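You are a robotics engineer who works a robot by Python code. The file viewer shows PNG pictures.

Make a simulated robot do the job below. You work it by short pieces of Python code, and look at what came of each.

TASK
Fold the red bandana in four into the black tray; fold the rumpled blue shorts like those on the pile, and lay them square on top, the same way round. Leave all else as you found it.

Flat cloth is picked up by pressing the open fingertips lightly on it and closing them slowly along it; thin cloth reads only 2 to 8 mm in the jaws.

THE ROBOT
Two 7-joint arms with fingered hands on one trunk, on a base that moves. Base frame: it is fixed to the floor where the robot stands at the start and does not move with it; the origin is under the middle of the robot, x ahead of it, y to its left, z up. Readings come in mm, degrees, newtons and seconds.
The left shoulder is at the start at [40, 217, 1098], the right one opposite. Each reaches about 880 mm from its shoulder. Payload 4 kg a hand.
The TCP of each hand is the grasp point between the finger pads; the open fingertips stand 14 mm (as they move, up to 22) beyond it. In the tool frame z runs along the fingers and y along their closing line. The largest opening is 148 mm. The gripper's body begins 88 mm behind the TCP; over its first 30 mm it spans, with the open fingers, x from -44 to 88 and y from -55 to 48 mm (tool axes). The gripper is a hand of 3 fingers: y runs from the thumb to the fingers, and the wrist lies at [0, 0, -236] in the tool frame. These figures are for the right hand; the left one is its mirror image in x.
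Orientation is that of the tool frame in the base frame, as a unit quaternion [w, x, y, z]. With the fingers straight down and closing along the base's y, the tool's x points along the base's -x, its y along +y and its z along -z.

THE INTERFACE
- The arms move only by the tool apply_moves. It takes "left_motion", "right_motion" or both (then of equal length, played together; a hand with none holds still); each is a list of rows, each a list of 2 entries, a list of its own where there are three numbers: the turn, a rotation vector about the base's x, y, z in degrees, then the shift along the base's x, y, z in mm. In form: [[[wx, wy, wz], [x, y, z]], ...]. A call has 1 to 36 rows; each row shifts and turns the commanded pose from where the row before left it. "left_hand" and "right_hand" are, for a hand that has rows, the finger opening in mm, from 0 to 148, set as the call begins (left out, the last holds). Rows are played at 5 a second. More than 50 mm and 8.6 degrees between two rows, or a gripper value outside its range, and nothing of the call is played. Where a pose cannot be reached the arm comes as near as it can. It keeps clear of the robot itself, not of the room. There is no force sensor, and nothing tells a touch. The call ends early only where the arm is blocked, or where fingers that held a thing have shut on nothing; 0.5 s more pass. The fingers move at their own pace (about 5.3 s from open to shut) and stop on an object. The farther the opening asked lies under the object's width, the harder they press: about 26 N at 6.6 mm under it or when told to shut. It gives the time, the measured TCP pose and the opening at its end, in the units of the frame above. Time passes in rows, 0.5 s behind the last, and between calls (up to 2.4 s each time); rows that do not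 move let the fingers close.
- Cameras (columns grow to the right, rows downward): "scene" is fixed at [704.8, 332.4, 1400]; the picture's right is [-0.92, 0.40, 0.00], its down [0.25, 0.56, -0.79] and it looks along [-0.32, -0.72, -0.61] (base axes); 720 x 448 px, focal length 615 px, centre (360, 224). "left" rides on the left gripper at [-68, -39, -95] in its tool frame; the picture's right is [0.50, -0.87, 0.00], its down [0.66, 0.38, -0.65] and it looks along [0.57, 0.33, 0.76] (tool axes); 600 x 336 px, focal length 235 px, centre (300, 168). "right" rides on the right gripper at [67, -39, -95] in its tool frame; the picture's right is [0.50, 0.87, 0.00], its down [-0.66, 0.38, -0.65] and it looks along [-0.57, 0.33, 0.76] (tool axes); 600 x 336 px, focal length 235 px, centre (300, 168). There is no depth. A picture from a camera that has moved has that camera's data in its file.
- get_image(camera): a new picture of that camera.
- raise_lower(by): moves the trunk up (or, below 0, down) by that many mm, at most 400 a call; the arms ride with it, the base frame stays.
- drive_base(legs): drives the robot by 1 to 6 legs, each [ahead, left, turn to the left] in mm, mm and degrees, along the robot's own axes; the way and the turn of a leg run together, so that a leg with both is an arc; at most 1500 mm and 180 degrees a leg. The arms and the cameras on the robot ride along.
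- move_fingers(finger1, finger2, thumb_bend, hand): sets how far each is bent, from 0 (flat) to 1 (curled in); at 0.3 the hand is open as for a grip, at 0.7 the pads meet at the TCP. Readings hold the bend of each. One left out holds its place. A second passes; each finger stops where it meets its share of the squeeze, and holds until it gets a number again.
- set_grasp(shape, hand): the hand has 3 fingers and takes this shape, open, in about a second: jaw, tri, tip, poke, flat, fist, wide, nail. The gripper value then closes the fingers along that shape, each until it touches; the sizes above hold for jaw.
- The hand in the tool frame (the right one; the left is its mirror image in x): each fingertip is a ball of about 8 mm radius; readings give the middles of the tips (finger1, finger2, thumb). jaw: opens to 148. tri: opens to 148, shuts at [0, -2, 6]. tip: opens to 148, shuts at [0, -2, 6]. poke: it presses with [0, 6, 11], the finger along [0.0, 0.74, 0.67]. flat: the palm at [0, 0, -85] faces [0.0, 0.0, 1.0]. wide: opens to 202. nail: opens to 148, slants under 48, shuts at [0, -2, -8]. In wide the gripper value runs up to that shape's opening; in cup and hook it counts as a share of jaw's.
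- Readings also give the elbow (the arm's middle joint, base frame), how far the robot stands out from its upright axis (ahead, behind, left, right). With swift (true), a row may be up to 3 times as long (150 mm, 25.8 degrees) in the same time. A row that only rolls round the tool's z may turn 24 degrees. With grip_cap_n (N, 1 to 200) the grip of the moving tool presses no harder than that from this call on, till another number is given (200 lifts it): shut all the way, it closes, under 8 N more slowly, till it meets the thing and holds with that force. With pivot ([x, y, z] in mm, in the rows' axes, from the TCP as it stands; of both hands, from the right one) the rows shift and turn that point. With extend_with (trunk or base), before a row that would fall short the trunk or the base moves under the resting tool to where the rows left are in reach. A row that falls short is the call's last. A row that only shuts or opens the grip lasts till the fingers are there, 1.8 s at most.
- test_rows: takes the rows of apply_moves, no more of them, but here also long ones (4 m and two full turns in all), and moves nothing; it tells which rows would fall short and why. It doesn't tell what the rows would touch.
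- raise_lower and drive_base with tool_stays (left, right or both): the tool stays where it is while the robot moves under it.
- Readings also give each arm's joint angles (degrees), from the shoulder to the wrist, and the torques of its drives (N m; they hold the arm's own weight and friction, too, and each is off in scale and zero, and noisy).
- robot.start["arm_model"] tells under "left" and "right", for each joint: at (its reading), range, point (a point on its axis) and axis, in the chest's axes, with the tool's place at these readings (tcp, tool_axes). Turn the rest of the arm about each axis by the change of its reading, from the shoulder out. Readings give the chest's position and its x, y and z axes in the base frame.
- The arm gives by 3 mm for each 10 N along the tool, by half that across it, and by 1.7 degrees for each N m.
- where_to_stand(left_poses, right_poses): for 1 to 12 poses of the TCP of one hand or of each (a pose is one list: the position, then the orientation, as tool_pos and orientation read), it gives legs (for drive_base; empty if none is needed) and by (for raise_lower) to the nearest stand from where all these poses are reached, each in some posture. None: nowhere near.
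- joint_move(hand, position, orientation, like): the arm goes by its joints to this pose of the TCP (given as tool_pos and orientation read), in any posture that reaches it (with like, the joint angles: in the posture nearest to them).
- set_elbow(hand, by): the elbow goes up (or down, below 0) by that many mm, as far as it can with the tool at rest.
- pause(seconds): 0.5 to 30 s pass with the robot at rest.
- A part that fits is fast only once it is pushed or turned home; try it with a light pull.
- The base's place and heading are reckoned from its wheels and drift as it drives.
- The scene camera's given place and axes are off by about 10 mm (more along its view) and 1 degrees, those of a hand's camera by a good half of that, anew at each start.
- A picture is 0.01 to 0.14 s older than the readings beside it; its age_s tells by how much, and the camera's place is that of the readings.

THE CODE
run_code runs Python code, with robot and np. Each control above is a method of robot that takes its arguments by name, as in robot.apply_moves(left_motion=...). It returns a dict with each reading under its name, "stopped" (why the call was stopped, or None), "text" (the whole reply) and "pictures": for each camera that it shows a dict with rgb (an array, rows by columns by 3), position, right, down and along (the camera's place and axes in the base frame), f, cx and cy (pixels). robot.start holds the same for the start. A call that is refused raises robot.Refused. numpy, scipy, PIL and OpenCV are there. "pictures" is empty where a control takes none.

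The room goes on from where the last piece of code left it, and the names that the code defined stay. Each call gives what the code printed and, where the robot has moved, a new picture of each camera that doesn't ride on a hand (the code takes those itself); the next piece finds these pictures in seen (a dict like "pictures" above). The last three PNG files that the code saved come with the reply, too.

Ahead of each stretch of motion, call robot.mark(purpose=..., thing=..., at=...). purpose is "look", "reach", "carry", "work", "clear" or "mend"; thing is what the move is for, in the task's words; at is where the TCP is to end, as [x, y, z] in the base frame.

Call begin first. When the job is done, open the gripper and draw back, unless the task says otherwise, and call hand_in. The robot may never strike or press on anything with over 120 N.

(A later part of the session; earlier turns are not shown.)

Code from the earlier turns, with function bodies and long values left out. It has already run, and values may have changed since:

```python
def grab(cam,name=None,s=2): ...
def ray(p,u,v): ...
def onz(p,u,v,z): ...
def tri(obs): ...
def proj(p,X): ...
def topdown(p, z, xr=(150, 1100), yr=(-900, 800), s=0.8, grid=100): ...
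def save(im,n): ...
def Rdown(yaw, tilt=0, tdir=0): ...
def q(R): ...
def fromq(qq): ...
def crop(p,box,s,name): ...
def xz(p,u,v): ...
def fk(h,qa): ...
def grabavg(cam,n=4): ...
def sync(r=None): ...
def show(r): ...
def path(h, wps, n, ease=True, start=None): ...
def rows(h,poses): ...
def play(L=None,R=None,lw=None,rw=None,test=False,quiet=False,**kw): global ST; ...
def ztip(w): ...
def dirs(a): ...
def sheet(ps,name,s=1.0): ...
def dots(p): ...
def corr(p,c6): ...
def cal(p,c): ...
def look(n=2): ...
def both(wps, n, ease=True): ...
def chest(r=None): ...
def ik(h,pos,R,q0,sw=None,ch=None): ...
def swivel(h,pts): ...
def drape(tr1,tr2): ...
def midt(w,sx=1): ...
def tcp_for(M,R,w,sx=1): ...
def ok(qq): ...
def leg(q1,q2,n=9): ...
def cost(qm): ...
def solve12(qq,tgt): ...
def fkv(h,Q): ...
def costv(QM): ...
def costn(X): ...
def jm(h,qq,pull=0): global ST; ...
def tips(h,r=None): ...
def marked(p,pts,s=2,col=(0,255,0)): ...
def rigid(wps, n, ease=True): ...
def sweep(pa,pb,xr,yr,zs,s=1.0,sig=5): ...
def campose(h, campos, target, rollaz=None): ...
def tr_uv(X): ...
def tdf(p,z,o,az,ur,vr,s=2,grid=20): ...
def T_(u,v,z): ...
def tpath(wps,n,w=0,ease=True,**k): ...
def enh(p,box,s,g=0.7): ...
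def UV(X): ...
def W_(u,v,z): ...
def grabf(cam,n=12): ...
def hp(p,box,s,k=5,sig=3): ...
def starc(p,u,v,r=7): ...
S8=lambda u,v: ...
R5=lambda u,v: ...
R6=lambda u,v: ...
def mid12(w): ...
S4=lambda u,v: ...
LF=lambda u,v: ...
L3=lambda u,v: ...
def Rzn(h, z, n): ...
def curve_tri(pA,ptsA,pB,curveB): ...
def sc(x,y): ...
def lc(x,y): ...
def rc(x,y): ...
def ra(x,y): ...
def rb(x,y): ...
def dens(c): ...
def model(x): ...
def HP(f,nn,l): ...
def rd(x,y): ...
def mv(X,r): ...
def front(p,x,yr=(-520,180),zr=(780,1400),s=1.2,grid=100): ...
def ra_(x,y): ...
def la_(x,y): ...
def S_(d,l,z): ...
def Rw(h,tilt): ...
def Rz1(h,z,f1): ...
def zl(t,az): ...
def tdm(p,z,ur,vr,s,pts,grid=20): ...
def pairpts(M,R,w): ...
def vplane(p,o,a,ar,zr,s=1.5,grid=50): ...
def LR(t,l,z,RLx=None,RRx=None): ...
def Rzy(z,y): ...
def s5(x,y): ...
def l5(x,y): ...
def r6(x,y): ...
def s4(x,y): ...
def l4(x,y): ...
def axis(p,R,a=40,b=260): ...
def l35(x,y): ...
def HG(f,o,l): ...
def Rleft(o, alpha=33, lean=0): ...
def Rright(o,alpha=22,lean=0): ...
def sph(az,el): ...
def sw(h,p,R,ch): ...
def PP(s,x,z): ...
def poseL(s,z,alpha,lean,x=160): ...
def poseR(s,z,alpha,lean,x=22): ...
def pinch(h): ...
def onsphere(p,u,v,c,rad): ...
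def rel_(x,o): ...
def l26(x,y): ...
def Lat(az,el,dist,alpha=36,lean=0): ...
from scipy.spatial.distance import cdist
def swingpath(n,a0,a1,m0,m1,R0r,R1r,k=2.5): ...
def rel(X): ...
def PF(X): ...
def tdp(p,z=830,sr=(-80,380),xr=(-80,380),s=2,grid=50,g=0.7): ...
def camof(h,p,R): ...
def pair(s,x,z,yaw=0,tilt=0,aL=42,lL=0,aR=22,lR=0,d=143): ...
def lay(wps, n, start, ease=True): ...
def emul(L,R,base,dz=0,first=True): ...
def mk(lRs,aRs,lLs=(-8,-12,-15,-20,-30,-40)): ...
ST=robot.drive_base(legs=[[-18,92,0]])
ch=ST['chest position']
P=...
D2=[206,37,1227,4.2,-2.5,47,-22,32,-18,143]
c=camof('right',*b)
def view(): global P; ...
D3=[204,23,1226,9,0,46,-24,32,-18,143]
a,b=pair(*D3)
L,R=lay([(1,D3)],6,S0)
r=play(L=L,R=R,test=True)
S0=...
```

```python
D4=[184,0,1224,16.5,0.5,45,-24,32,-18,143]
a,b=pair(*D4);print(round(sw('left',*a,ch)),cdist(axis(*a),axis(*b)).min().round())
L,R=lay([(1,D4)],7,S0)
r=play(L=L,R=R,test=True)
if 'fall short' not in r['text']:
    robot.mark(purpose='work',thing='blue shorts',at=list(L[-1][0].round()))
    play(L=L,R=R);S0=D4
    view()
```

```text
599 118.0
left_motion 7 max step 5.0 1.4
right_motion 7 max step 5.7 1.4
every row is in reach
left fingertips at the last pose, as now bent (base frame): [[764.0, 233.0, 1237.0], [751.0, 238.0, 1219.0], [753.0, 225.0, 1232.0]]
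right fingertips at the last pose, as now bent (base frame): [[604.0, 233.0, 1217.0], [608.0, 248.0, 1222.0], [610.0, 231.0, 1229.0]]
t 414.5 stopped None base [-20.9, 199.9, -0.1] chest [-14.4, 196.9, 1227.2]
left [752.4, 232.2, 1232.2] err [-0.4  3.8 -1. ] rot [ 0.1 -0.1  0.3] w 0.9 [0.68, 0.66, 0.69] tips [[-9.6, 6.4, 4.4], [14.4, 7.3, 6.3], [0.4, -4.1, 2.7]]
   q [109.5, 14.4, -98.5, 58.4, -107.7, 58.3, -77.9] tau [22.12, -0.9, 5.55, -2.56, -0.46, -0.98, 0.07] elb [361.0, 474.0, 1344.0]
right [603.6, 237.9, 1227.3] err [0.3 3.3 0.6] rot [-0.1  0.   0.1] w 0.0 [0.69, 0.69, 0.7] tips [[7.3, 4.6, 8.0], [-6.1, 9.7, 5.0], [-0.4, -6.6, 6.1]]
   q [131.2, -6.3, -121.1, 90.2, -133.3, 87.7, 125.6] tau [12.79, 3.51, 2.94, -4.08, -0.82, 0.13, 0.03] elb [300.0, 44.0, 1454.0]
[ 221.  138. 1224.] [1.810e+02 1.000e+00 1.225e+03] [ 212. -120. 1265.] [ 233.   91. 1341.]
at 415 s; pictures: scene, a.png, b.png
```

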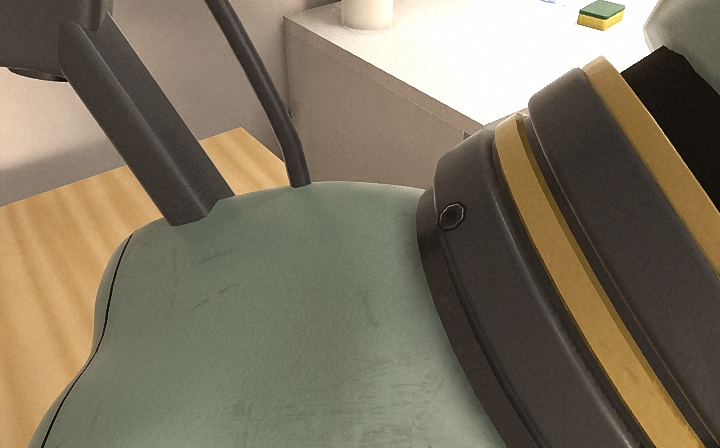

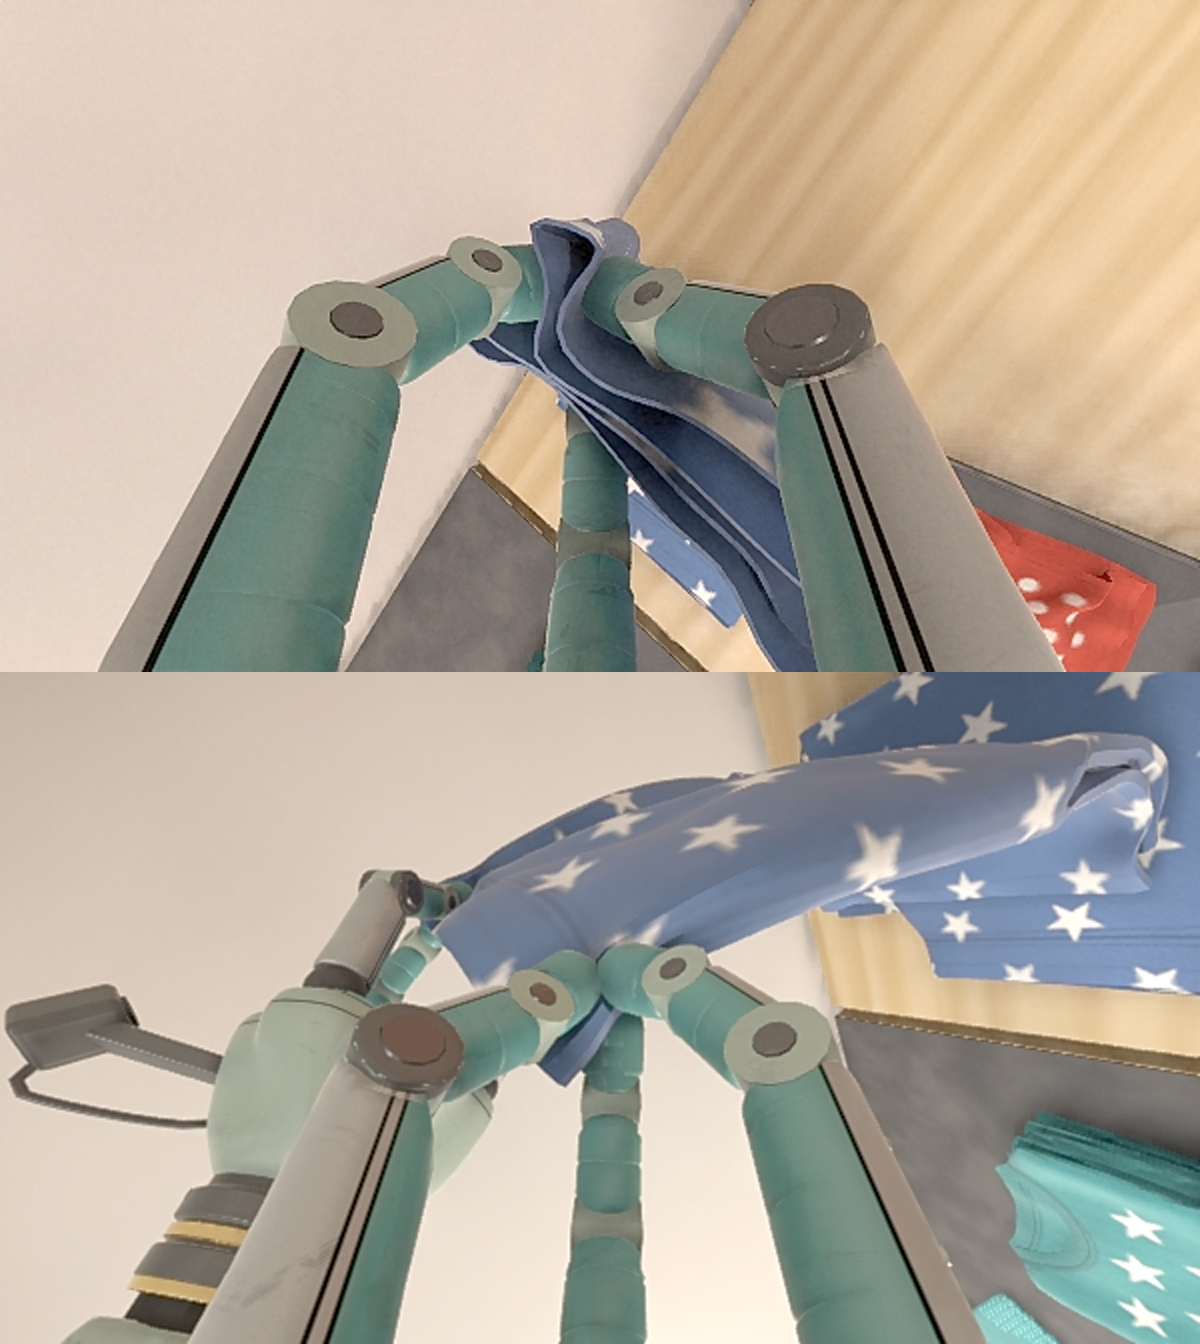

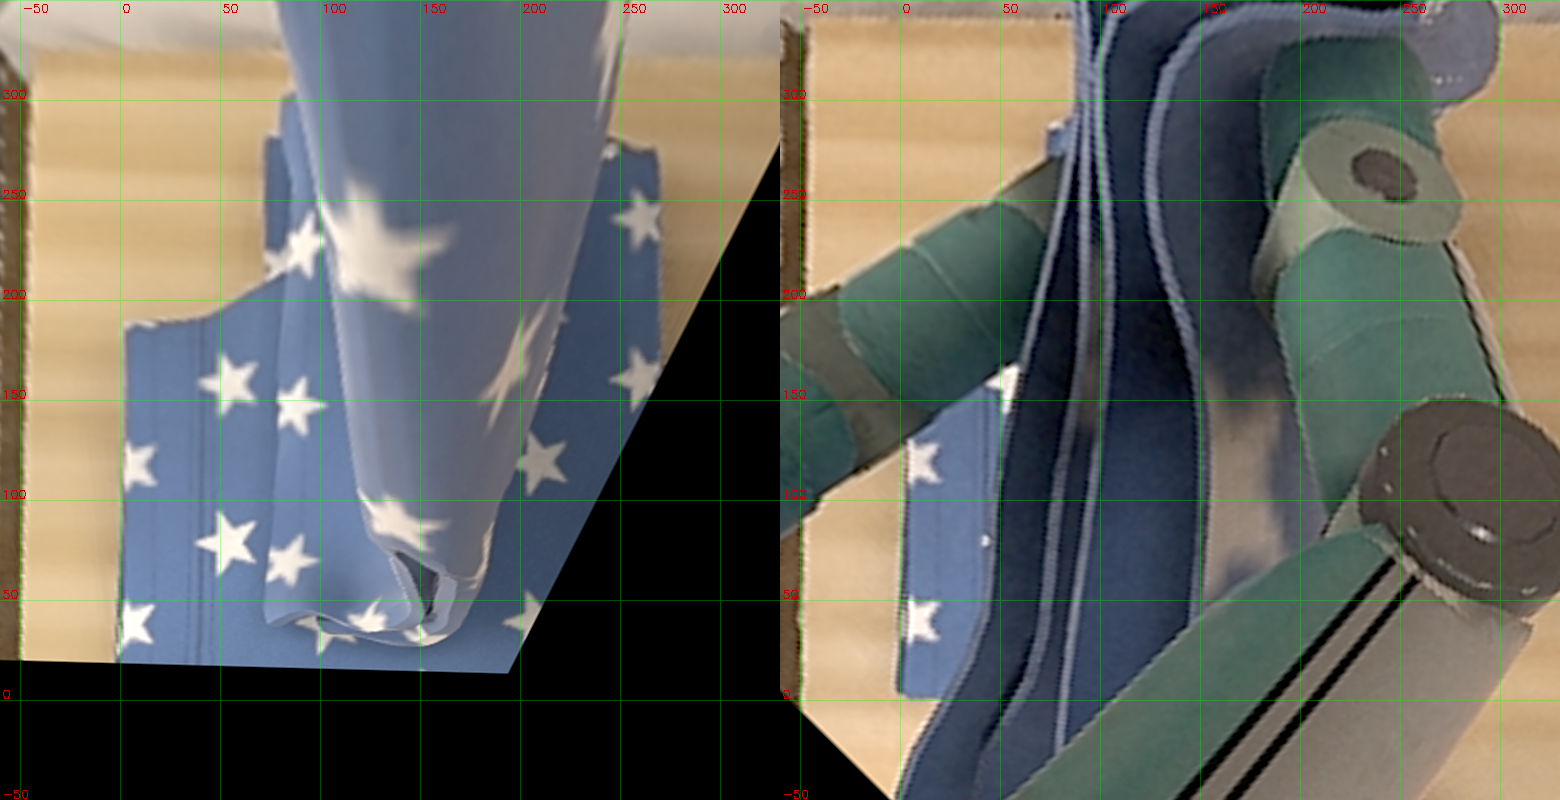

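```python
E1=[236,9,1160,8,0,45,-22,33,-17,143];E2=[270,13,1112,3,0,44,-22,34,-16,143];E3=[270,14,1082,1,0,44,-24,35,-15,143]
F1=[205,14,1035,-1,0,43,-28,36,-14,143];F2=[108,14,955,-1.5,0,42,-35,38,-12,143];F3=[42,14,892,-1,0,42,-40,39,-8,143];F4=[20,14,868,0,0,42,-42,40,-5,143]
seq=[(0.14,E1),(0.27,E2),(0.33,E3),(0.48,F1),(0.72,F2),(0.9,F3),(1,F4)]
for lR in (-15,-8,0):
    F4[8]=lR;F3[8]=(lR-12)/2
    L,R=lay(seq,36,S0,ease=False);print('lR',lR)
    r=play(L=L,R=R,test=True)
for t,w in seq:
    a,b=pair(*w);print(w[:3],round(sw('left',*a,ch)),round(sw('right',*b,ch)),cdist(axis(*a),axis(*b)).min().round())
```

```text
lR -15
left_motion 36 max step 18.6 2.1
right_motion 36 max step 18.2 1.9
every row is in reach
left fingertips at the last pose, as now bent (base frame): [[734.0, 443.0, 878.0], [720.0, 439.0, 860.0], [725.0, 431.0, 876.0]]
right fingertips at the last pose, as now bent (base frame): [[579.0, 394.0, 862.0], [579.0, 409.0, 866.0], [586.0, 393.0, 873.0]]
lR -8
left_motion 36 max step 18.6 2.1
right_motion 36 max step 18.2 1.9
every row is in reach
left fingertips at the last pose, as now bent (base frame): [[734.0, 443.0, 878.0], [720.0, 439.0, 860.0], [725.0, 431.0, 876.0]]
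right fingertips at the last pose, as now bent (base frame): [[578.0, 395.0, 861.0], [579.0, 409.0, 867.0], [586.0, 393.0, 872.0]]
lR 0
left_motion 36 max step 18.6 2.1
right_motion 36 max step 18.2 2.0
every row is in reach
left fingertips at the last pose, as now bent (base frame): [[734.0, 443.0, 878.0], [720.0, 439.0, 860.0], [725.0, 431.0, 876.0]]
right fingertips at the last pose, as now bent (base frame): [[578.0, 396.0, 860.0], [579.0, 409.0, 869.0], [586.0, 392.0, 871.0]]
[236, 9, 1160] 612 466 118.0
[270, 13, 1112] 626 454 119.0
[270, 14, 1082] 621 454 119.0
[205, 14, 1035] 584 469 121.0
[108, 14, 955] 558 518 123.0
[42, 14, 892] 565 560 125.0
[20, 14, 868] 575 574 127.0
at 415 s; pictures: scene
```

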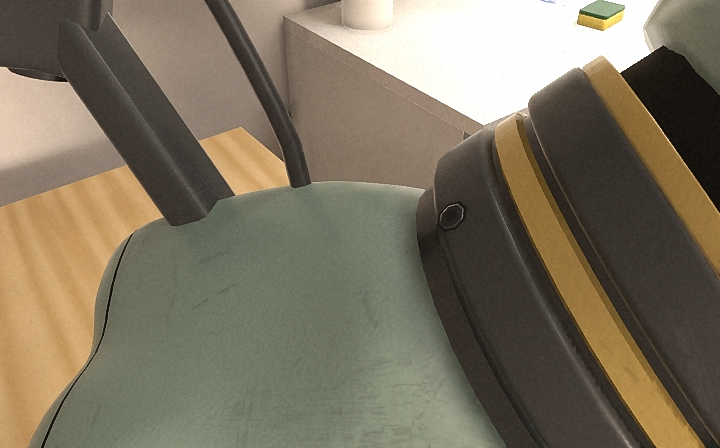

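```python
E3=[272,14,1092,1.5,0,44,-24,35,-15,143]
L,R=lay([(0.45,E1),(0.85,[266,13,1112,3,0,44,-23,34,-16,143]),(1,E3)],13,S0)
robot.mark(purpose='work',thing='blue shorts',at=list(L[-1][0].round()))
play(L=L,R=R);S0=E3
view()
```

```text
t 417.7 stopped None base [-20.9, 199.9, -0.1] chest [-14.0, 195.4, 1226.8]
left [784.8, 185.4, 1099.2] err [-0.3  1.6 -0.7] rot [0.1 0.  0. ] w 0.9 [0.68, 0.66, 0.69] tips [[-9.6, 6.4, 4.4], [14.4, 7.3, 6.3], [0.4, -4.1, 2.7]]
   q [98.8, 0.6, -106.3, 46.1, -121.7, 54.0, -52.7] tau [23.4, 0.38, 3.81, -3.75, -0.89, -0.81, 0.07] elb [382.0, 387.0, 1275.0]
right [639.0, 152.3, 1095.2] err [0.  1.3 0.2] rot [ 0.2 -0.1 -0. ] w 0.0 [0.69, 0.69, 0.7] tips [[7.9, 4.1, 7.1], [-6.7, 9.8, 4.7], [-0.4, -6.6, 6.1]]
   q [116.8, 12.7, -127.4, 104.0, -155.3, 70.0, 135.5] tau [14.36, 0.24, 4.49, -1.74, -0.62, 0.07, 0.02] elb [350.0, -78.0, 1374.0]
[ 274.  157. 1091.] [ 271.   14. 1092.] [ 333.  -93. 1135.] [ 297.  118. 1209.]
at 418 s; pictures: scene, a.png, b.png
```

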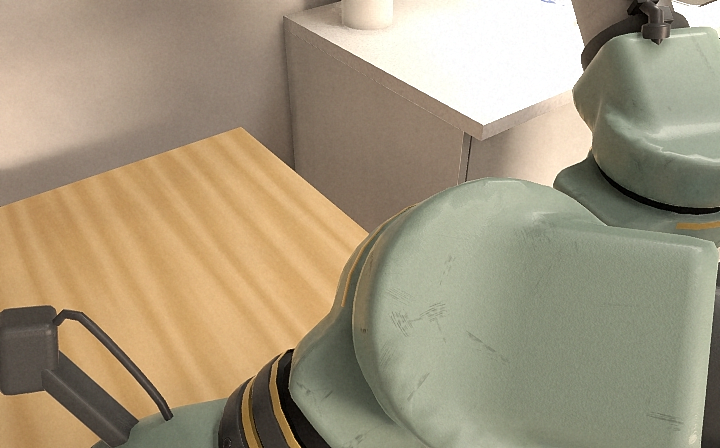

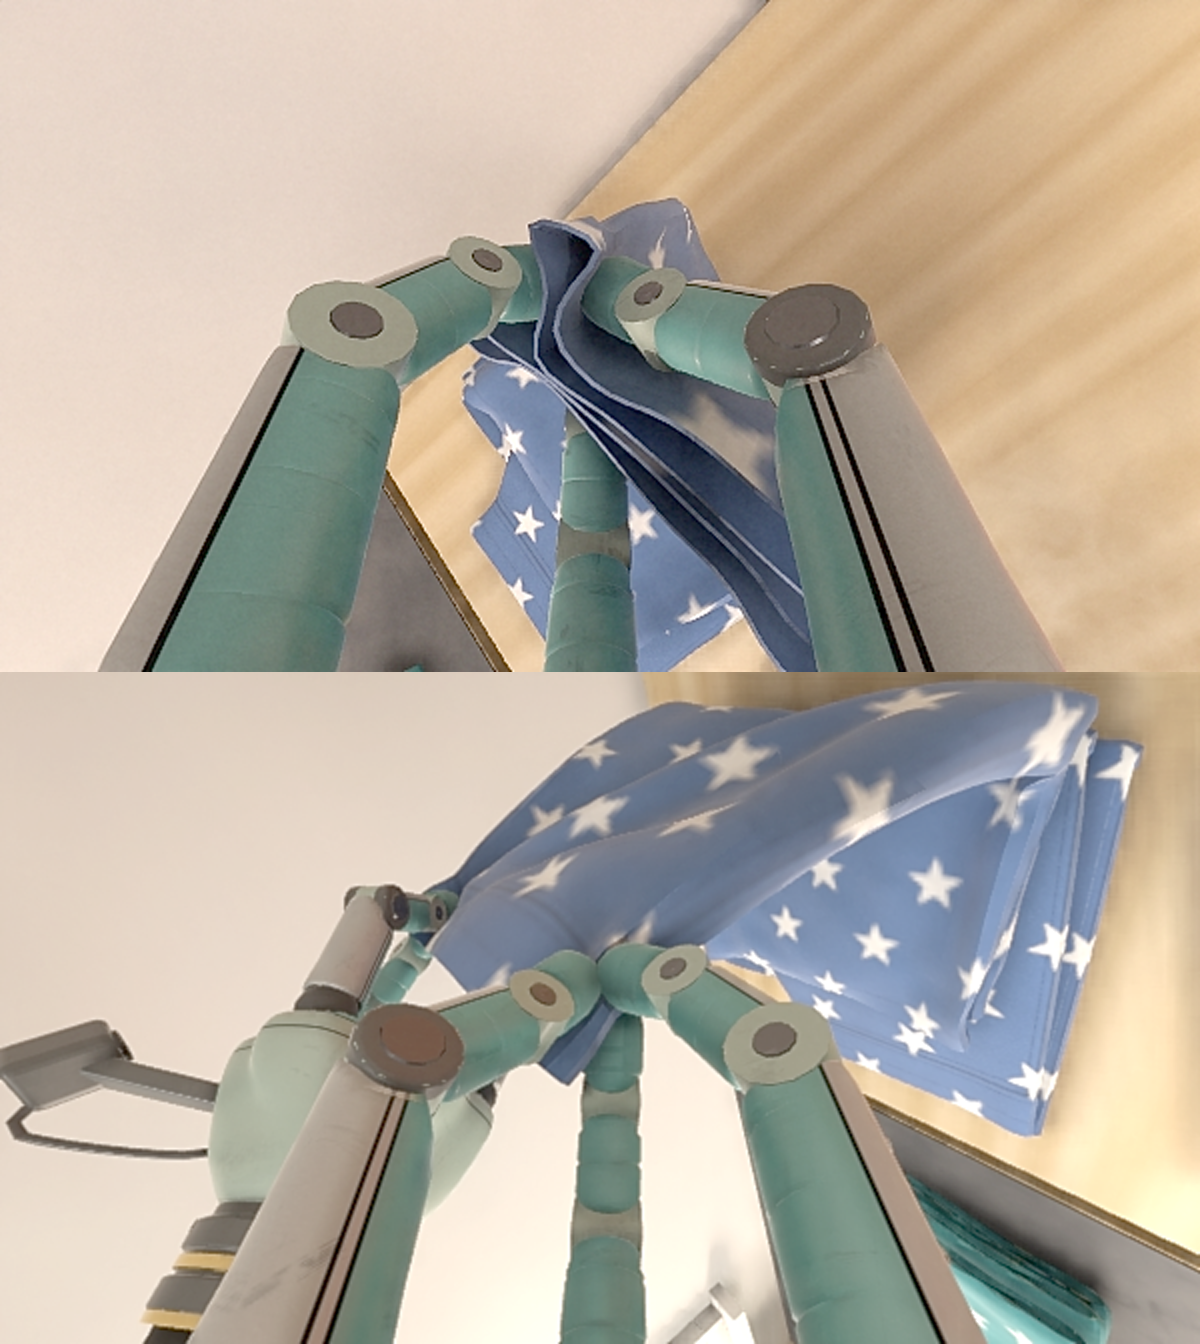

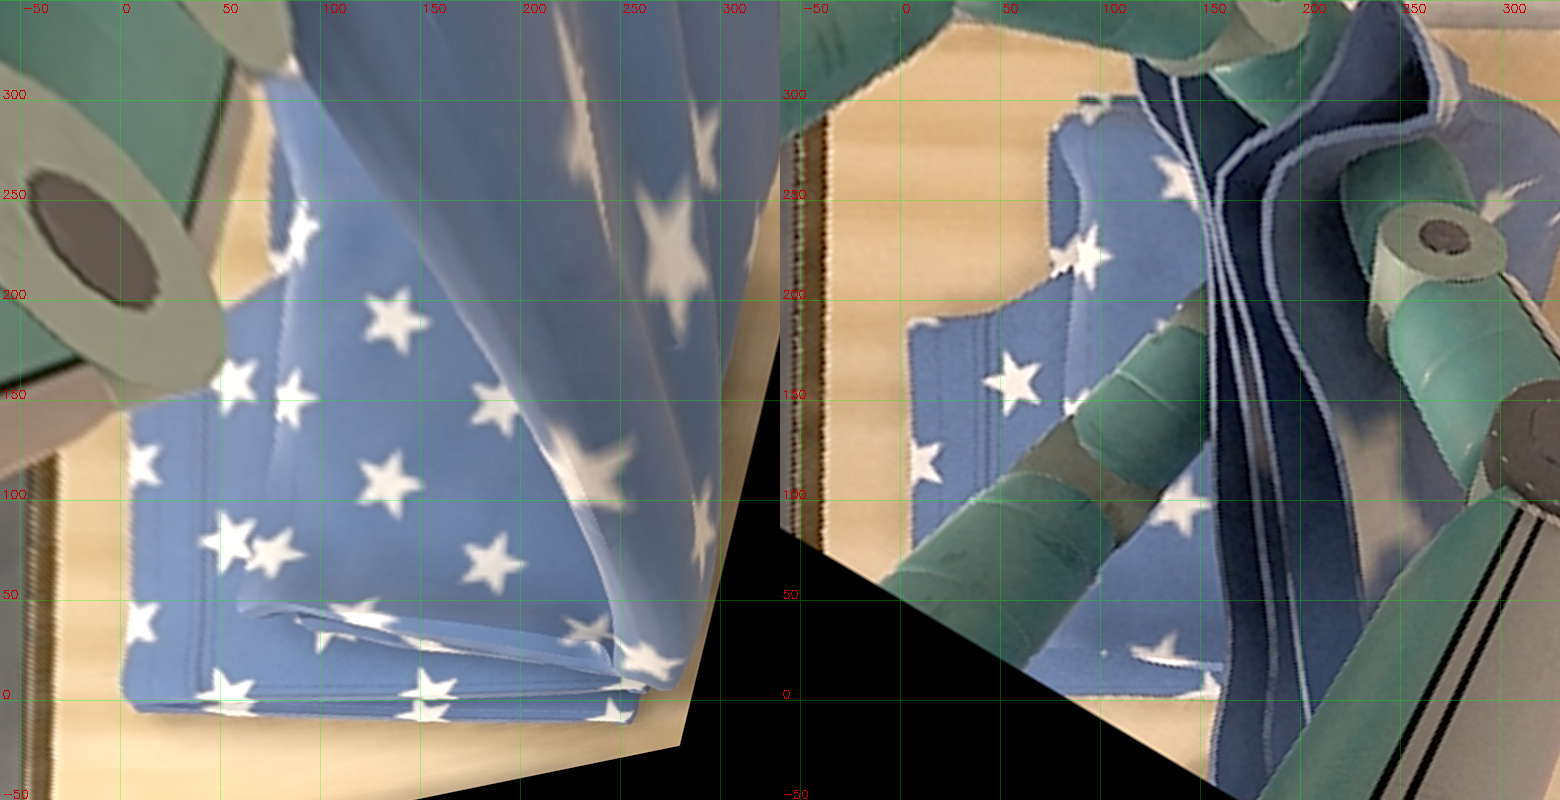

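```python
F0=[248,14,1064,0.5,0,44,-26,35,-15,143];F1=[198,14,1030,-1,0,43,-29,36,-15,143];F2=[108,14,957,-1.5,0,42,-35,38,-15,143];F3=[40,14,895,-1,0,42,-40,39,-14,143]
L,R=lay([(0.12,F0),(0.32,F1),(0.69,F2),(1,F3)],20,S0)
r=play(L=L,R=R,test=True)
if 'fall short' not in r['text']:
    robot.mark(purpose='work',thing='blue shorts',at=list(L[-1][0].round()))
    play(L=L,R=R);S0=F3
    view()
```

```text
left_motion 20 max step 20.5 1.1
right_motion 20 max step 20.1 0.5
every row is in reach
left fingertips at the last pose, as now bent (base frame): [[738.0, 426.0, 905.0], [724.0, 422.0, 887.0], [729.0, 414.0, 903.0]]
right fingertips at the last pose, as now bent (base frame): [[583.0, 376.0, 887.0], [584.0, 390.0, 894.0], [591.0, 374.0, 899.0]]
t 422.6 stopped None base [-20.9, 199.9, -0.1] chest [-14.8, 198.4, 1226.4]
left [726.1, 421.5, 902.0] err [-1.1  4.2 -1.1] rot [ 0.  0. -0.] w 0.9 [0.68, 0.66, 0.69] tips [[-9.6, 6.4, 4.4], [14.4, 7.3, 6.3], [0.4, -4.1, 2.7]]
   q [74.9, 38.2, -99.0, 72.1, -144.2, 22.4, -24.7] tau [20.17, 2.59, 6.72, -1.68, -0.5, -0.45, 0.02] elb [313.0, 615.0, 1143.0]
right [582.6, 379.5, 898.1] err [-0.5  3.5 -0.2] rot [-0.1  0.1  0.3] w 0.0 [0.69, 0.69, 0.7] tips [[8.1, 4.5, 7.5], [-6.7, 9.8, 4.7], [-0.4, -6.6, 6.1]]
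   q [89.2, -22.0, -129.2, 69.2, -157.3, 74.9, 138.0] tau [12.79, -2.13, 3.23, -1.38, -0.42, 0.12, 0.03] elb [348.0, 138.0, 1204.0]
[ 33. 157. 894.] [ 36.  14. 895.] [103. -87. 944.] [  24.  122. 1015.]
at 423 s; pictures: scene, a.png, b.png
```

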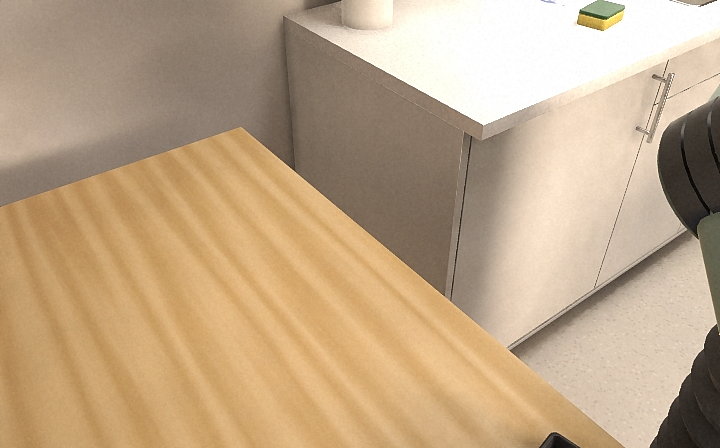

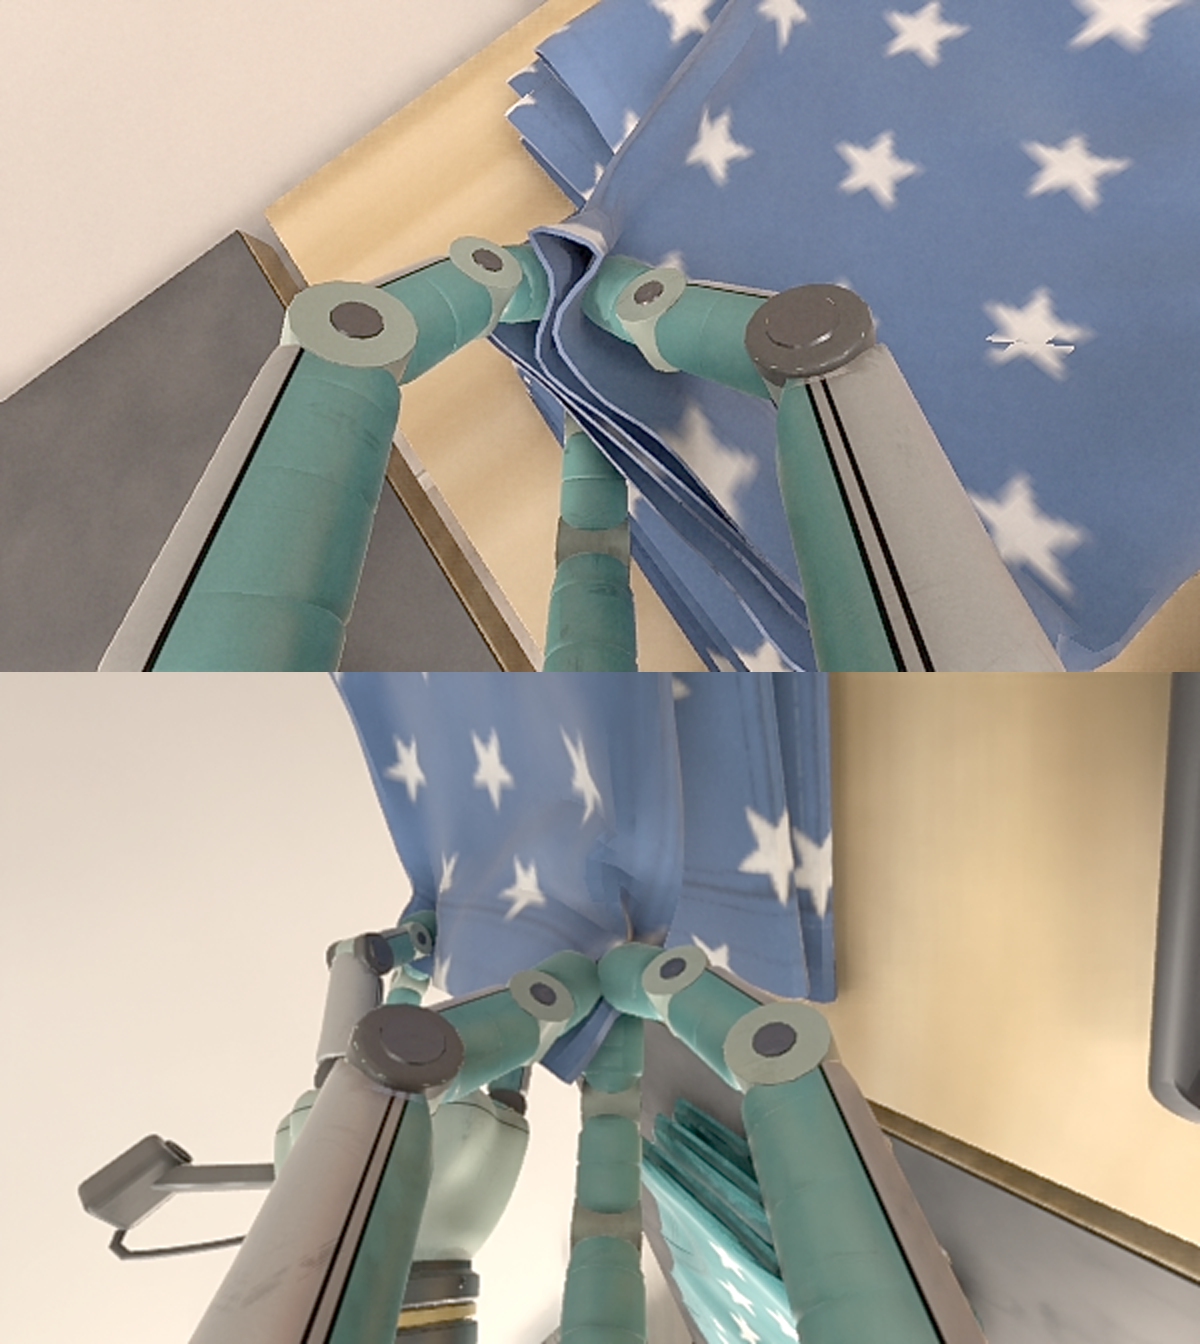

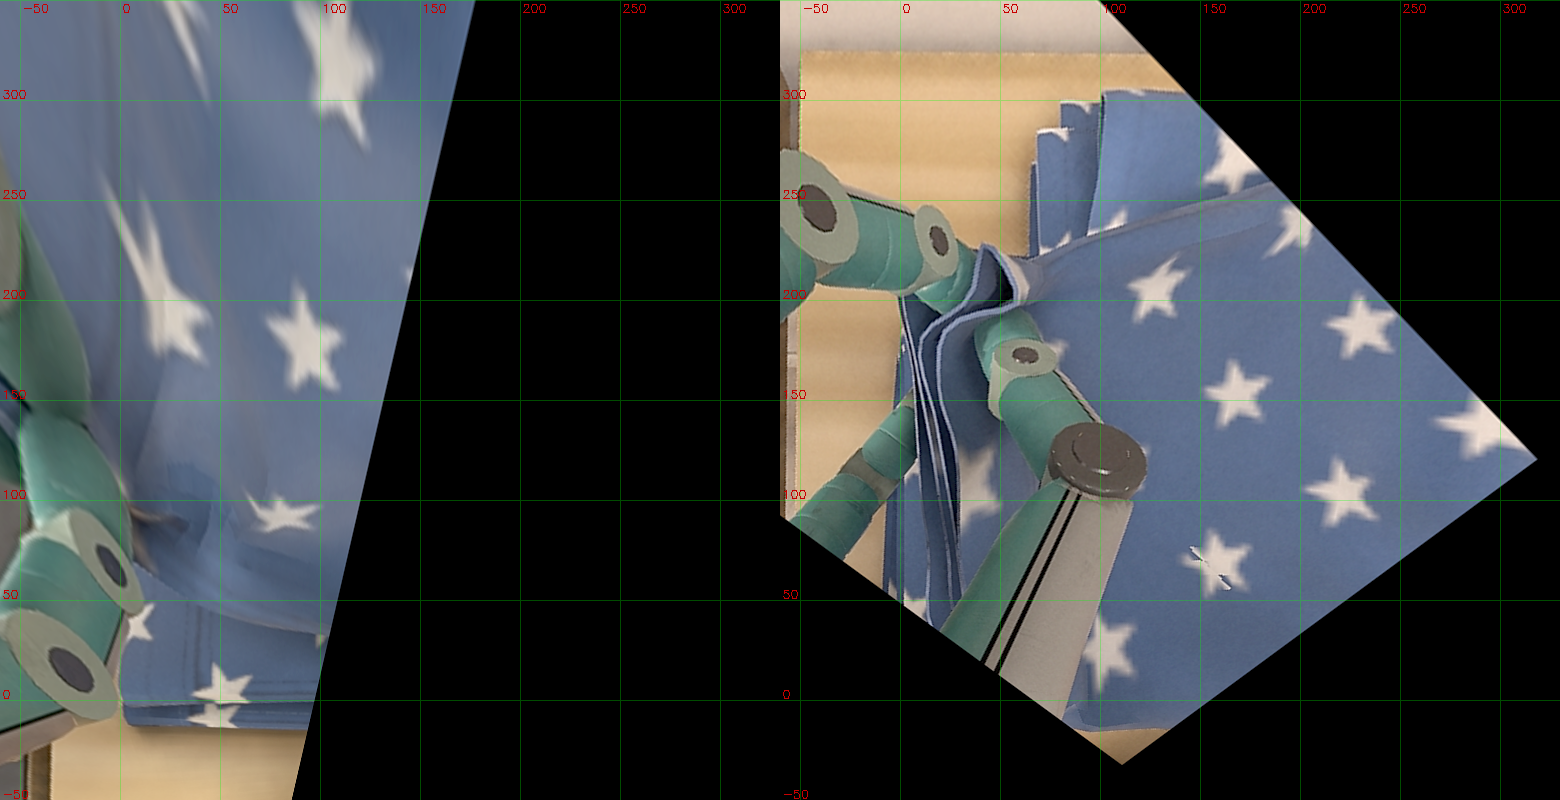

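```python
Rl=fromq(ST['left_orientation']);pl=np.array(ST['left_tool_pos'])
def toolray(c,u,v,p,R):
    d=c['along']+c['right']*(u-c['cx'])/c['f']+c['down']*(v-c['cy'])/c['f']
    return R.inv().apply(c['position']-p),R.inv().apply(d)
for u,v in [(324,146),(405,165)]:
    o,d=toolray(P['left'],u,v,pl,Rl);t=(-11-o[0])/d[0];print('thumb joint',(o+t*d).round())
fd=np.array([-0.866,0.5,0]);nn=np.array([0.5,0.866,0])
for u,v in [(243,129),(178,160)]:
    o,d=toolray(P['left'],u,v,pl,Rl);t=(-11-o@nn)/(d@nn);X=o+t*d;print('f1 joint',X.round(),'radial',(X@fd).round())
save(tdp(P['left'],z=852,s=2.4,sr=(-60,330),xr=(-50,350)),'a')
for lL in (-40,-50,-58):
    a,b=pair(30,10,895,-6,0,42,lL,39,-14);c=camof('left',*a)
    print(lL,PF(c['position']),[proj(c,PP(*q))[0].round() for q in [(275,0,850),(275,280,850),(275,140,850),(80,290,835)]],cdist(axis(*a),axis(*b)).min().round())
```

```text
thumb joint [-11. -20. -17.]
thumb joint [-11. -43. -42.]
f1 joint [-31.   5. -13.] radial 30.0
f1 joint [-43.  12. -41.] radial 44.0
-40 [   9.  116. 1016.] [array([806., 138.]), array([464., -97.]), array([600.,  -3.]), array([283.,  25.])] 123.0
-50 [ -12.  114. 1013.] [array([691., 167.]), array([432., -34.]), array([539.,  48.]), array([276.,  43.])] 126.0
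-58 [ -28.  113. 1007.] [array([628., 186.]), array([411.,   3.]), array([502.,  80.]), array([270.,  56.])] 128.0
at 423 s; pictures: a.png
```

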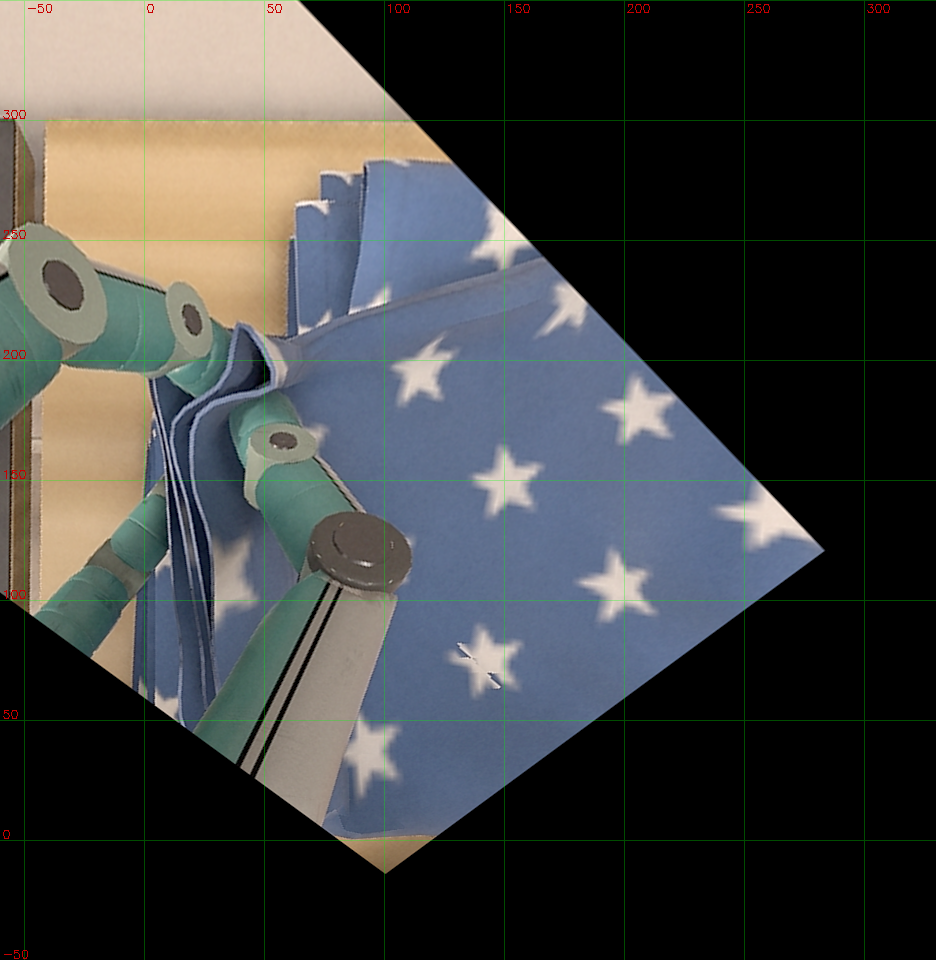

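```python
G1=[112,16,950,-4,3,42,-35,38,-17,143];G2=[200,18,1022,-3,4.5,43,-29,36,-20,143];G3=[246,20,1060,-1.5,5,43,-26,35,-22,143]
a,b=pair(*G3);c=camof('right',*b);print([proj(c,PP(*q))[0].round() for q in [(275,0,850),(70,40,840),(200,10,840)]],cdist(axis(*a),axis(*b)).min().round(),sw('left',*a,ch))
L,R=lay([(0.36,G1),(0.78,G2),(1,G3)],16,S0)
r=play(L=L,R=R,test=True)
if 'fall short' not in r['text']:
    robot.mark(purpose='mend',thing='blue shorts',at=list(L[-1][0].round()))
    play(L=L,R=R);S0=G3
    view()
```

```text
[array([569.,  33.]), array([470., 216.]), array([529., 126.])] 121.0 598.0026491525323
left_motion 16 max step 22.6 1.2
right_motion 16 max step 21.6 1.1
every row is in reach
left fingertips at the last pose, as now bent (base frame): [[792.0, 226.0, 1085.0], [779.0, 227.0, 1066.0], [784.0, 215.0, 1079.0]]
right fingertips at the last pose, as now bent (base frame): [[641.0, 176.0, 1053.0], [640.0, 192.0, 1057.0], [646.0, 176.0, 1066.0]]
t 426.4 stopped None base [-20.9, 199.9, -0.1] chest [-14.3, 195.9, 1226.6]
left [780.4, 219.8, 1079.4] err [-1.3  2.  -1.1] rot [-0.1 -0.  -0.1] w 0.9 [0.68, 0.66, 0.69] tips [[-9.6, 6.4, 4.4], [14.4, 7.3, 6.3], [0.4, -4.1, 2.7]]
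   q [94.7, 8.7, -101.4, 59.1, -141.3, 55.8, -39.5] tau [23.98, -0.44, 5.54, -2.76, -0.72, -0.66, -0.01] elb [384.0, 438.0, 1251.0]
right [637.8, 180.2, 1063.4] err [-0.5  2.5  0.7] rot [ 0.1 -0.   0.2] w 0.0 [0.69, 0.69, 0.7] tips [[7.8, 5.2, 6.7], [-7.2, 8.8, 4.4], [-0.4, -6.6, 6.1]]
   q [117.7, 0.7, -139.6, 103.5, -164.6, 71.2, 149.5] tau [14.62, 1.5, 2.42, -2.07, -0.7, 0.47, 0.02] elb [353.0, -6.0, 1377.0]
[ 240.  162. 1071.] [ 243.   20. 1061.] [ 306.  -87. 1102.] [ 260.  115. 1188.]
at 427 s; pictures: scene, a.png, b.png
```

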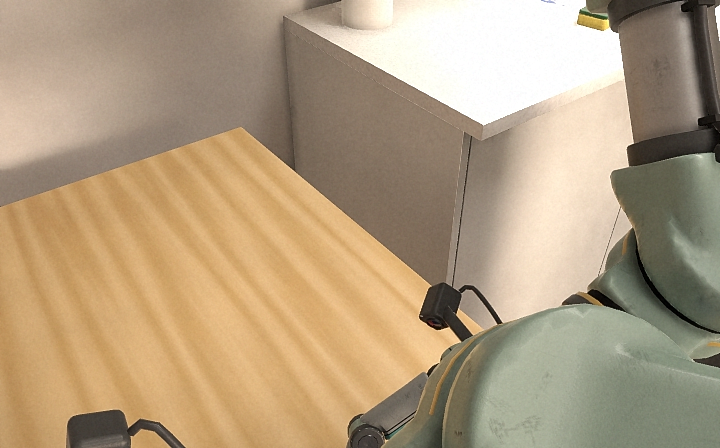

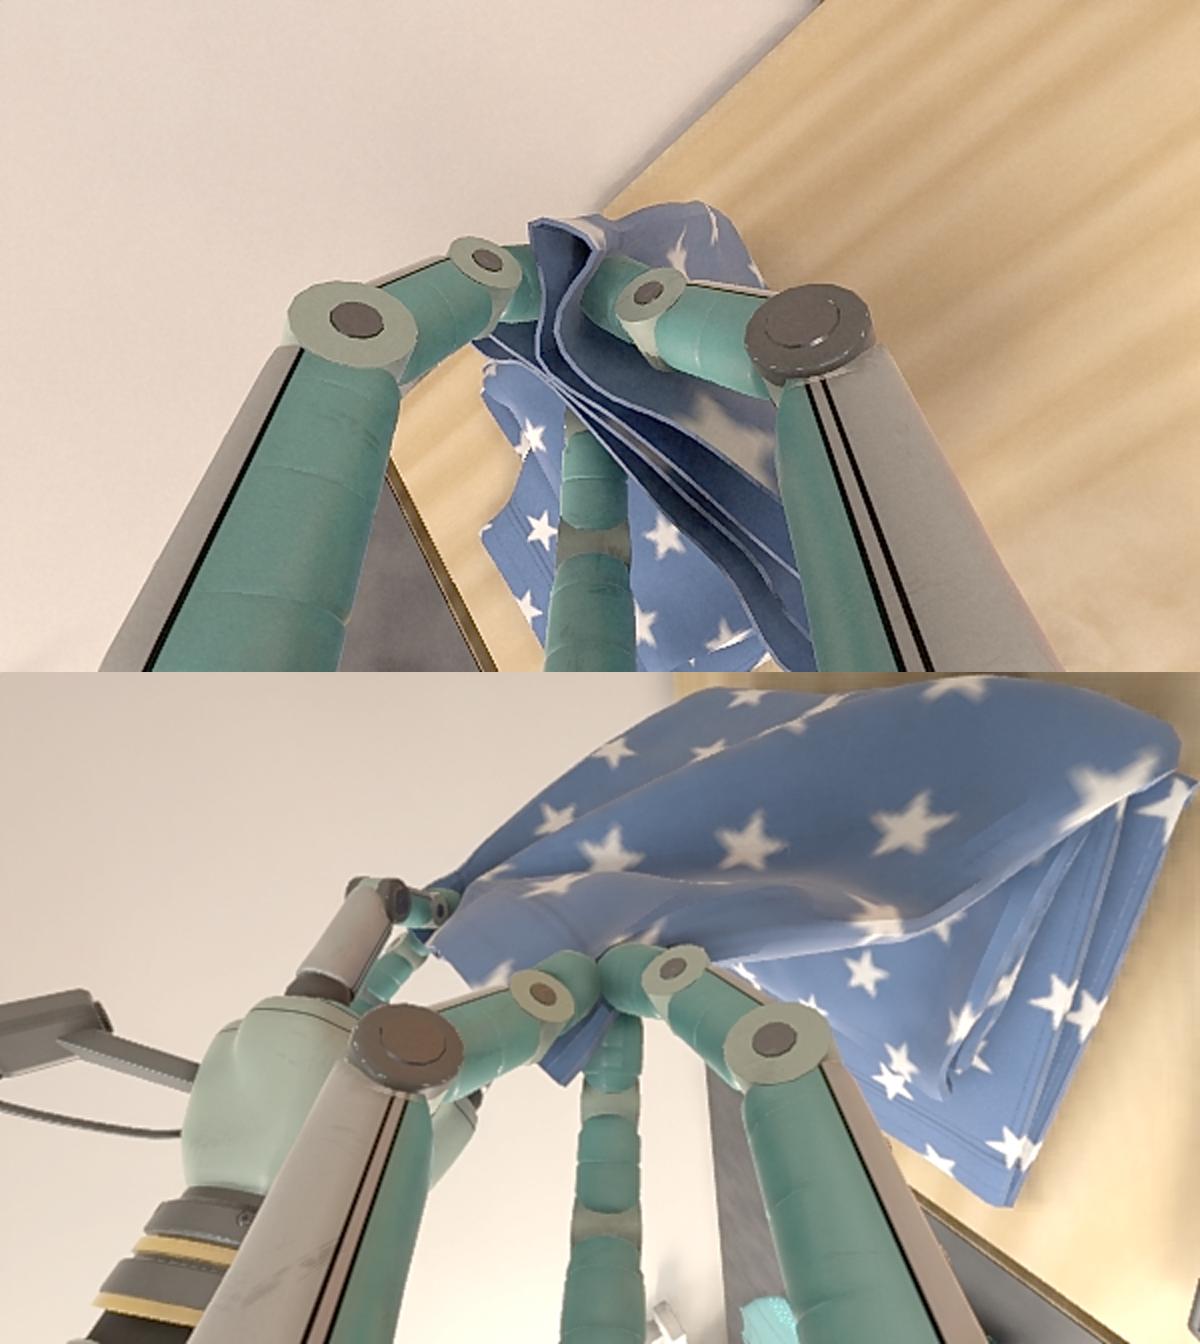

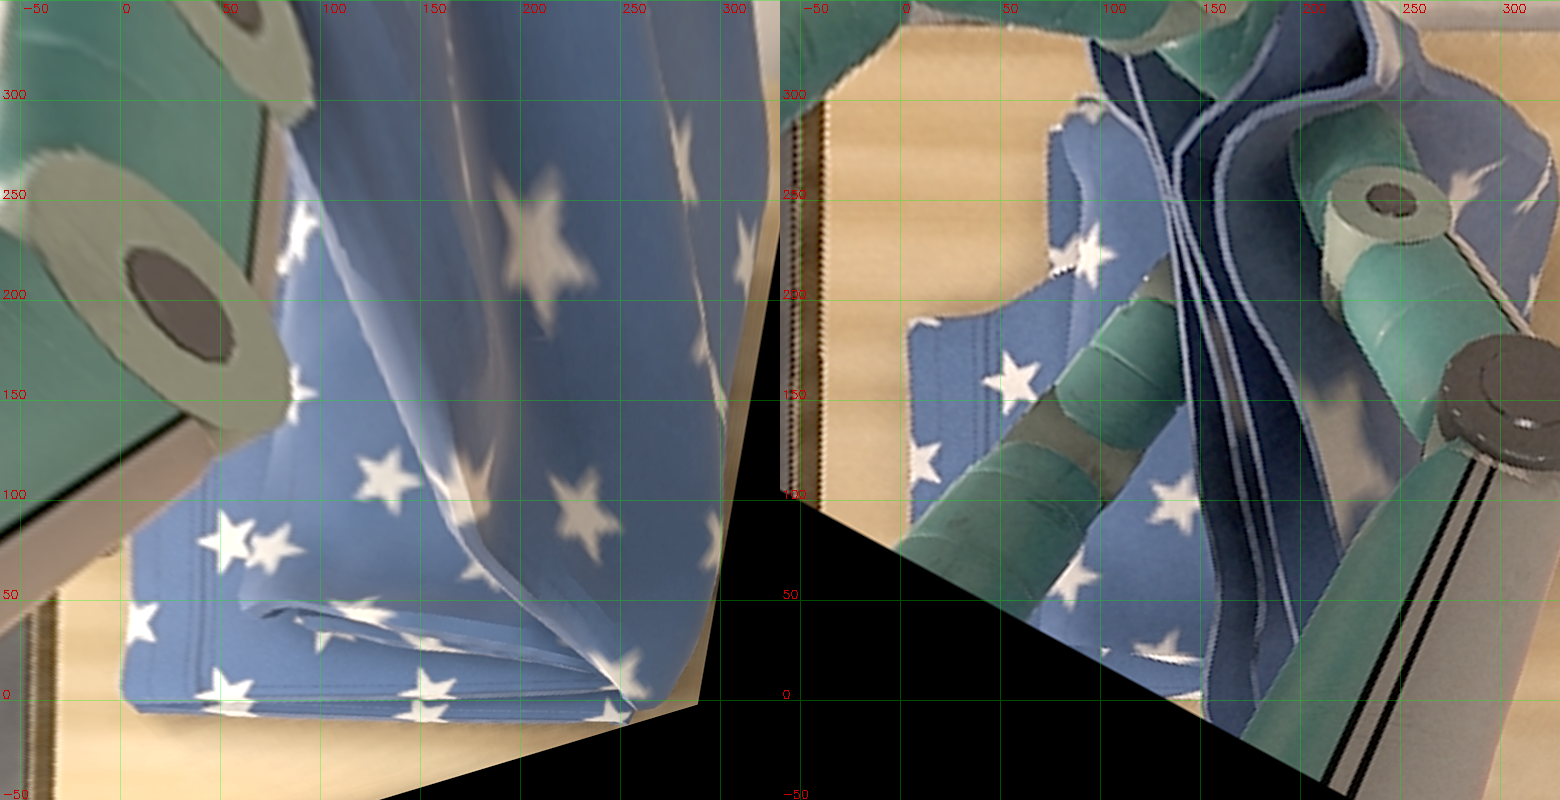

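```python
H1=[186,16,1052,-3,3.5,43,-32,36,-19,143];H2=[104,12,988,-5,2,42,-44,38,-16,143];H3=[46,10,903,-6,0,42,-55,39,-14,143]
L,R=lay([(0.24,H1),(0.62,H2),(1,H3)],18,S0)
r=play(L=L,R=R,test=True)
print(min(cdist(axis(*a),axis(*b)).min() for a,b in zip(L,R)))
if 'fall short' not in r['text']:
    robot.mark(purpose='work',thing='blue shorts',at=list(L[-1][0].round()))
    play(L=L,R=R);S0=H3
    view()
    save(tdp(P['left'],z=852,s=2.4,sr=(-60,330),xr=(-50,350)),'b')
```

```text
left_motion 18 max step 22.2 2.4
right_motion 18 max step 20.7 0.9
every row is in reach
left fingertips at the last pose, as now bent (base frame): [[730.0, 435.0, 912.0], [718.0, 425.0, 895.0], [722.0, 422.0, 912.0]]
right fingertips at the last pose, as now bent (base frame): [[581.0, 368.0, 895.0], [582.0, 382.0, 902.0], [589.0, 367.0, 907.0]]
120.93805045198901
t 431.2 stopped None base [-20.9, 199.9, -0.1] chest [-14.9, 198.6, 1226.7]
left [718.7, 428.3, 910.1] err [-1.5  3.9 -0.6] rot [-0.2  0.1 -0.1] w 0.9 [0.68, 0.66, 0.69] tips [[-9.6, 6.4, 4.4], [14.4, 7.3, 6.3], [0.4, -4.1, 2.7]]
   q [59.6, 41.3, -76.3, 75.0, -152.6, 18.9, -18.6] tau [18.34, 2.97, 6.96, 0.42, -0.31, -0.61, 0.07] elb [276.0, 631.0, 1085.0]
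right [581.0, 371.8, 907.2] err [-0.1  3.   0.9] rot [ 0.1 -0.4 -0.2] w 0.0 [0.69, 0.69, 0.7] tips [[7.8, 5.2, 6.7], [-7.0, 9.9, 4.9], [-0.4, -6.6, 6.1]]
   q [91.0, -18.2, -128.3, 75.8, -161.2, 73.4, 138.9] tau [13.5, -1.13, 3.47, -1.07, -0.62, 0.26, 0.06] elb [359.0, 115.0, 1215.0]
[ 27. 152. 902.] [ 43.  11. 904.] [117. -86. 952.] [ -10.  113. 1017.]
at 431 s; pictures: scene, a.png, b.png
```

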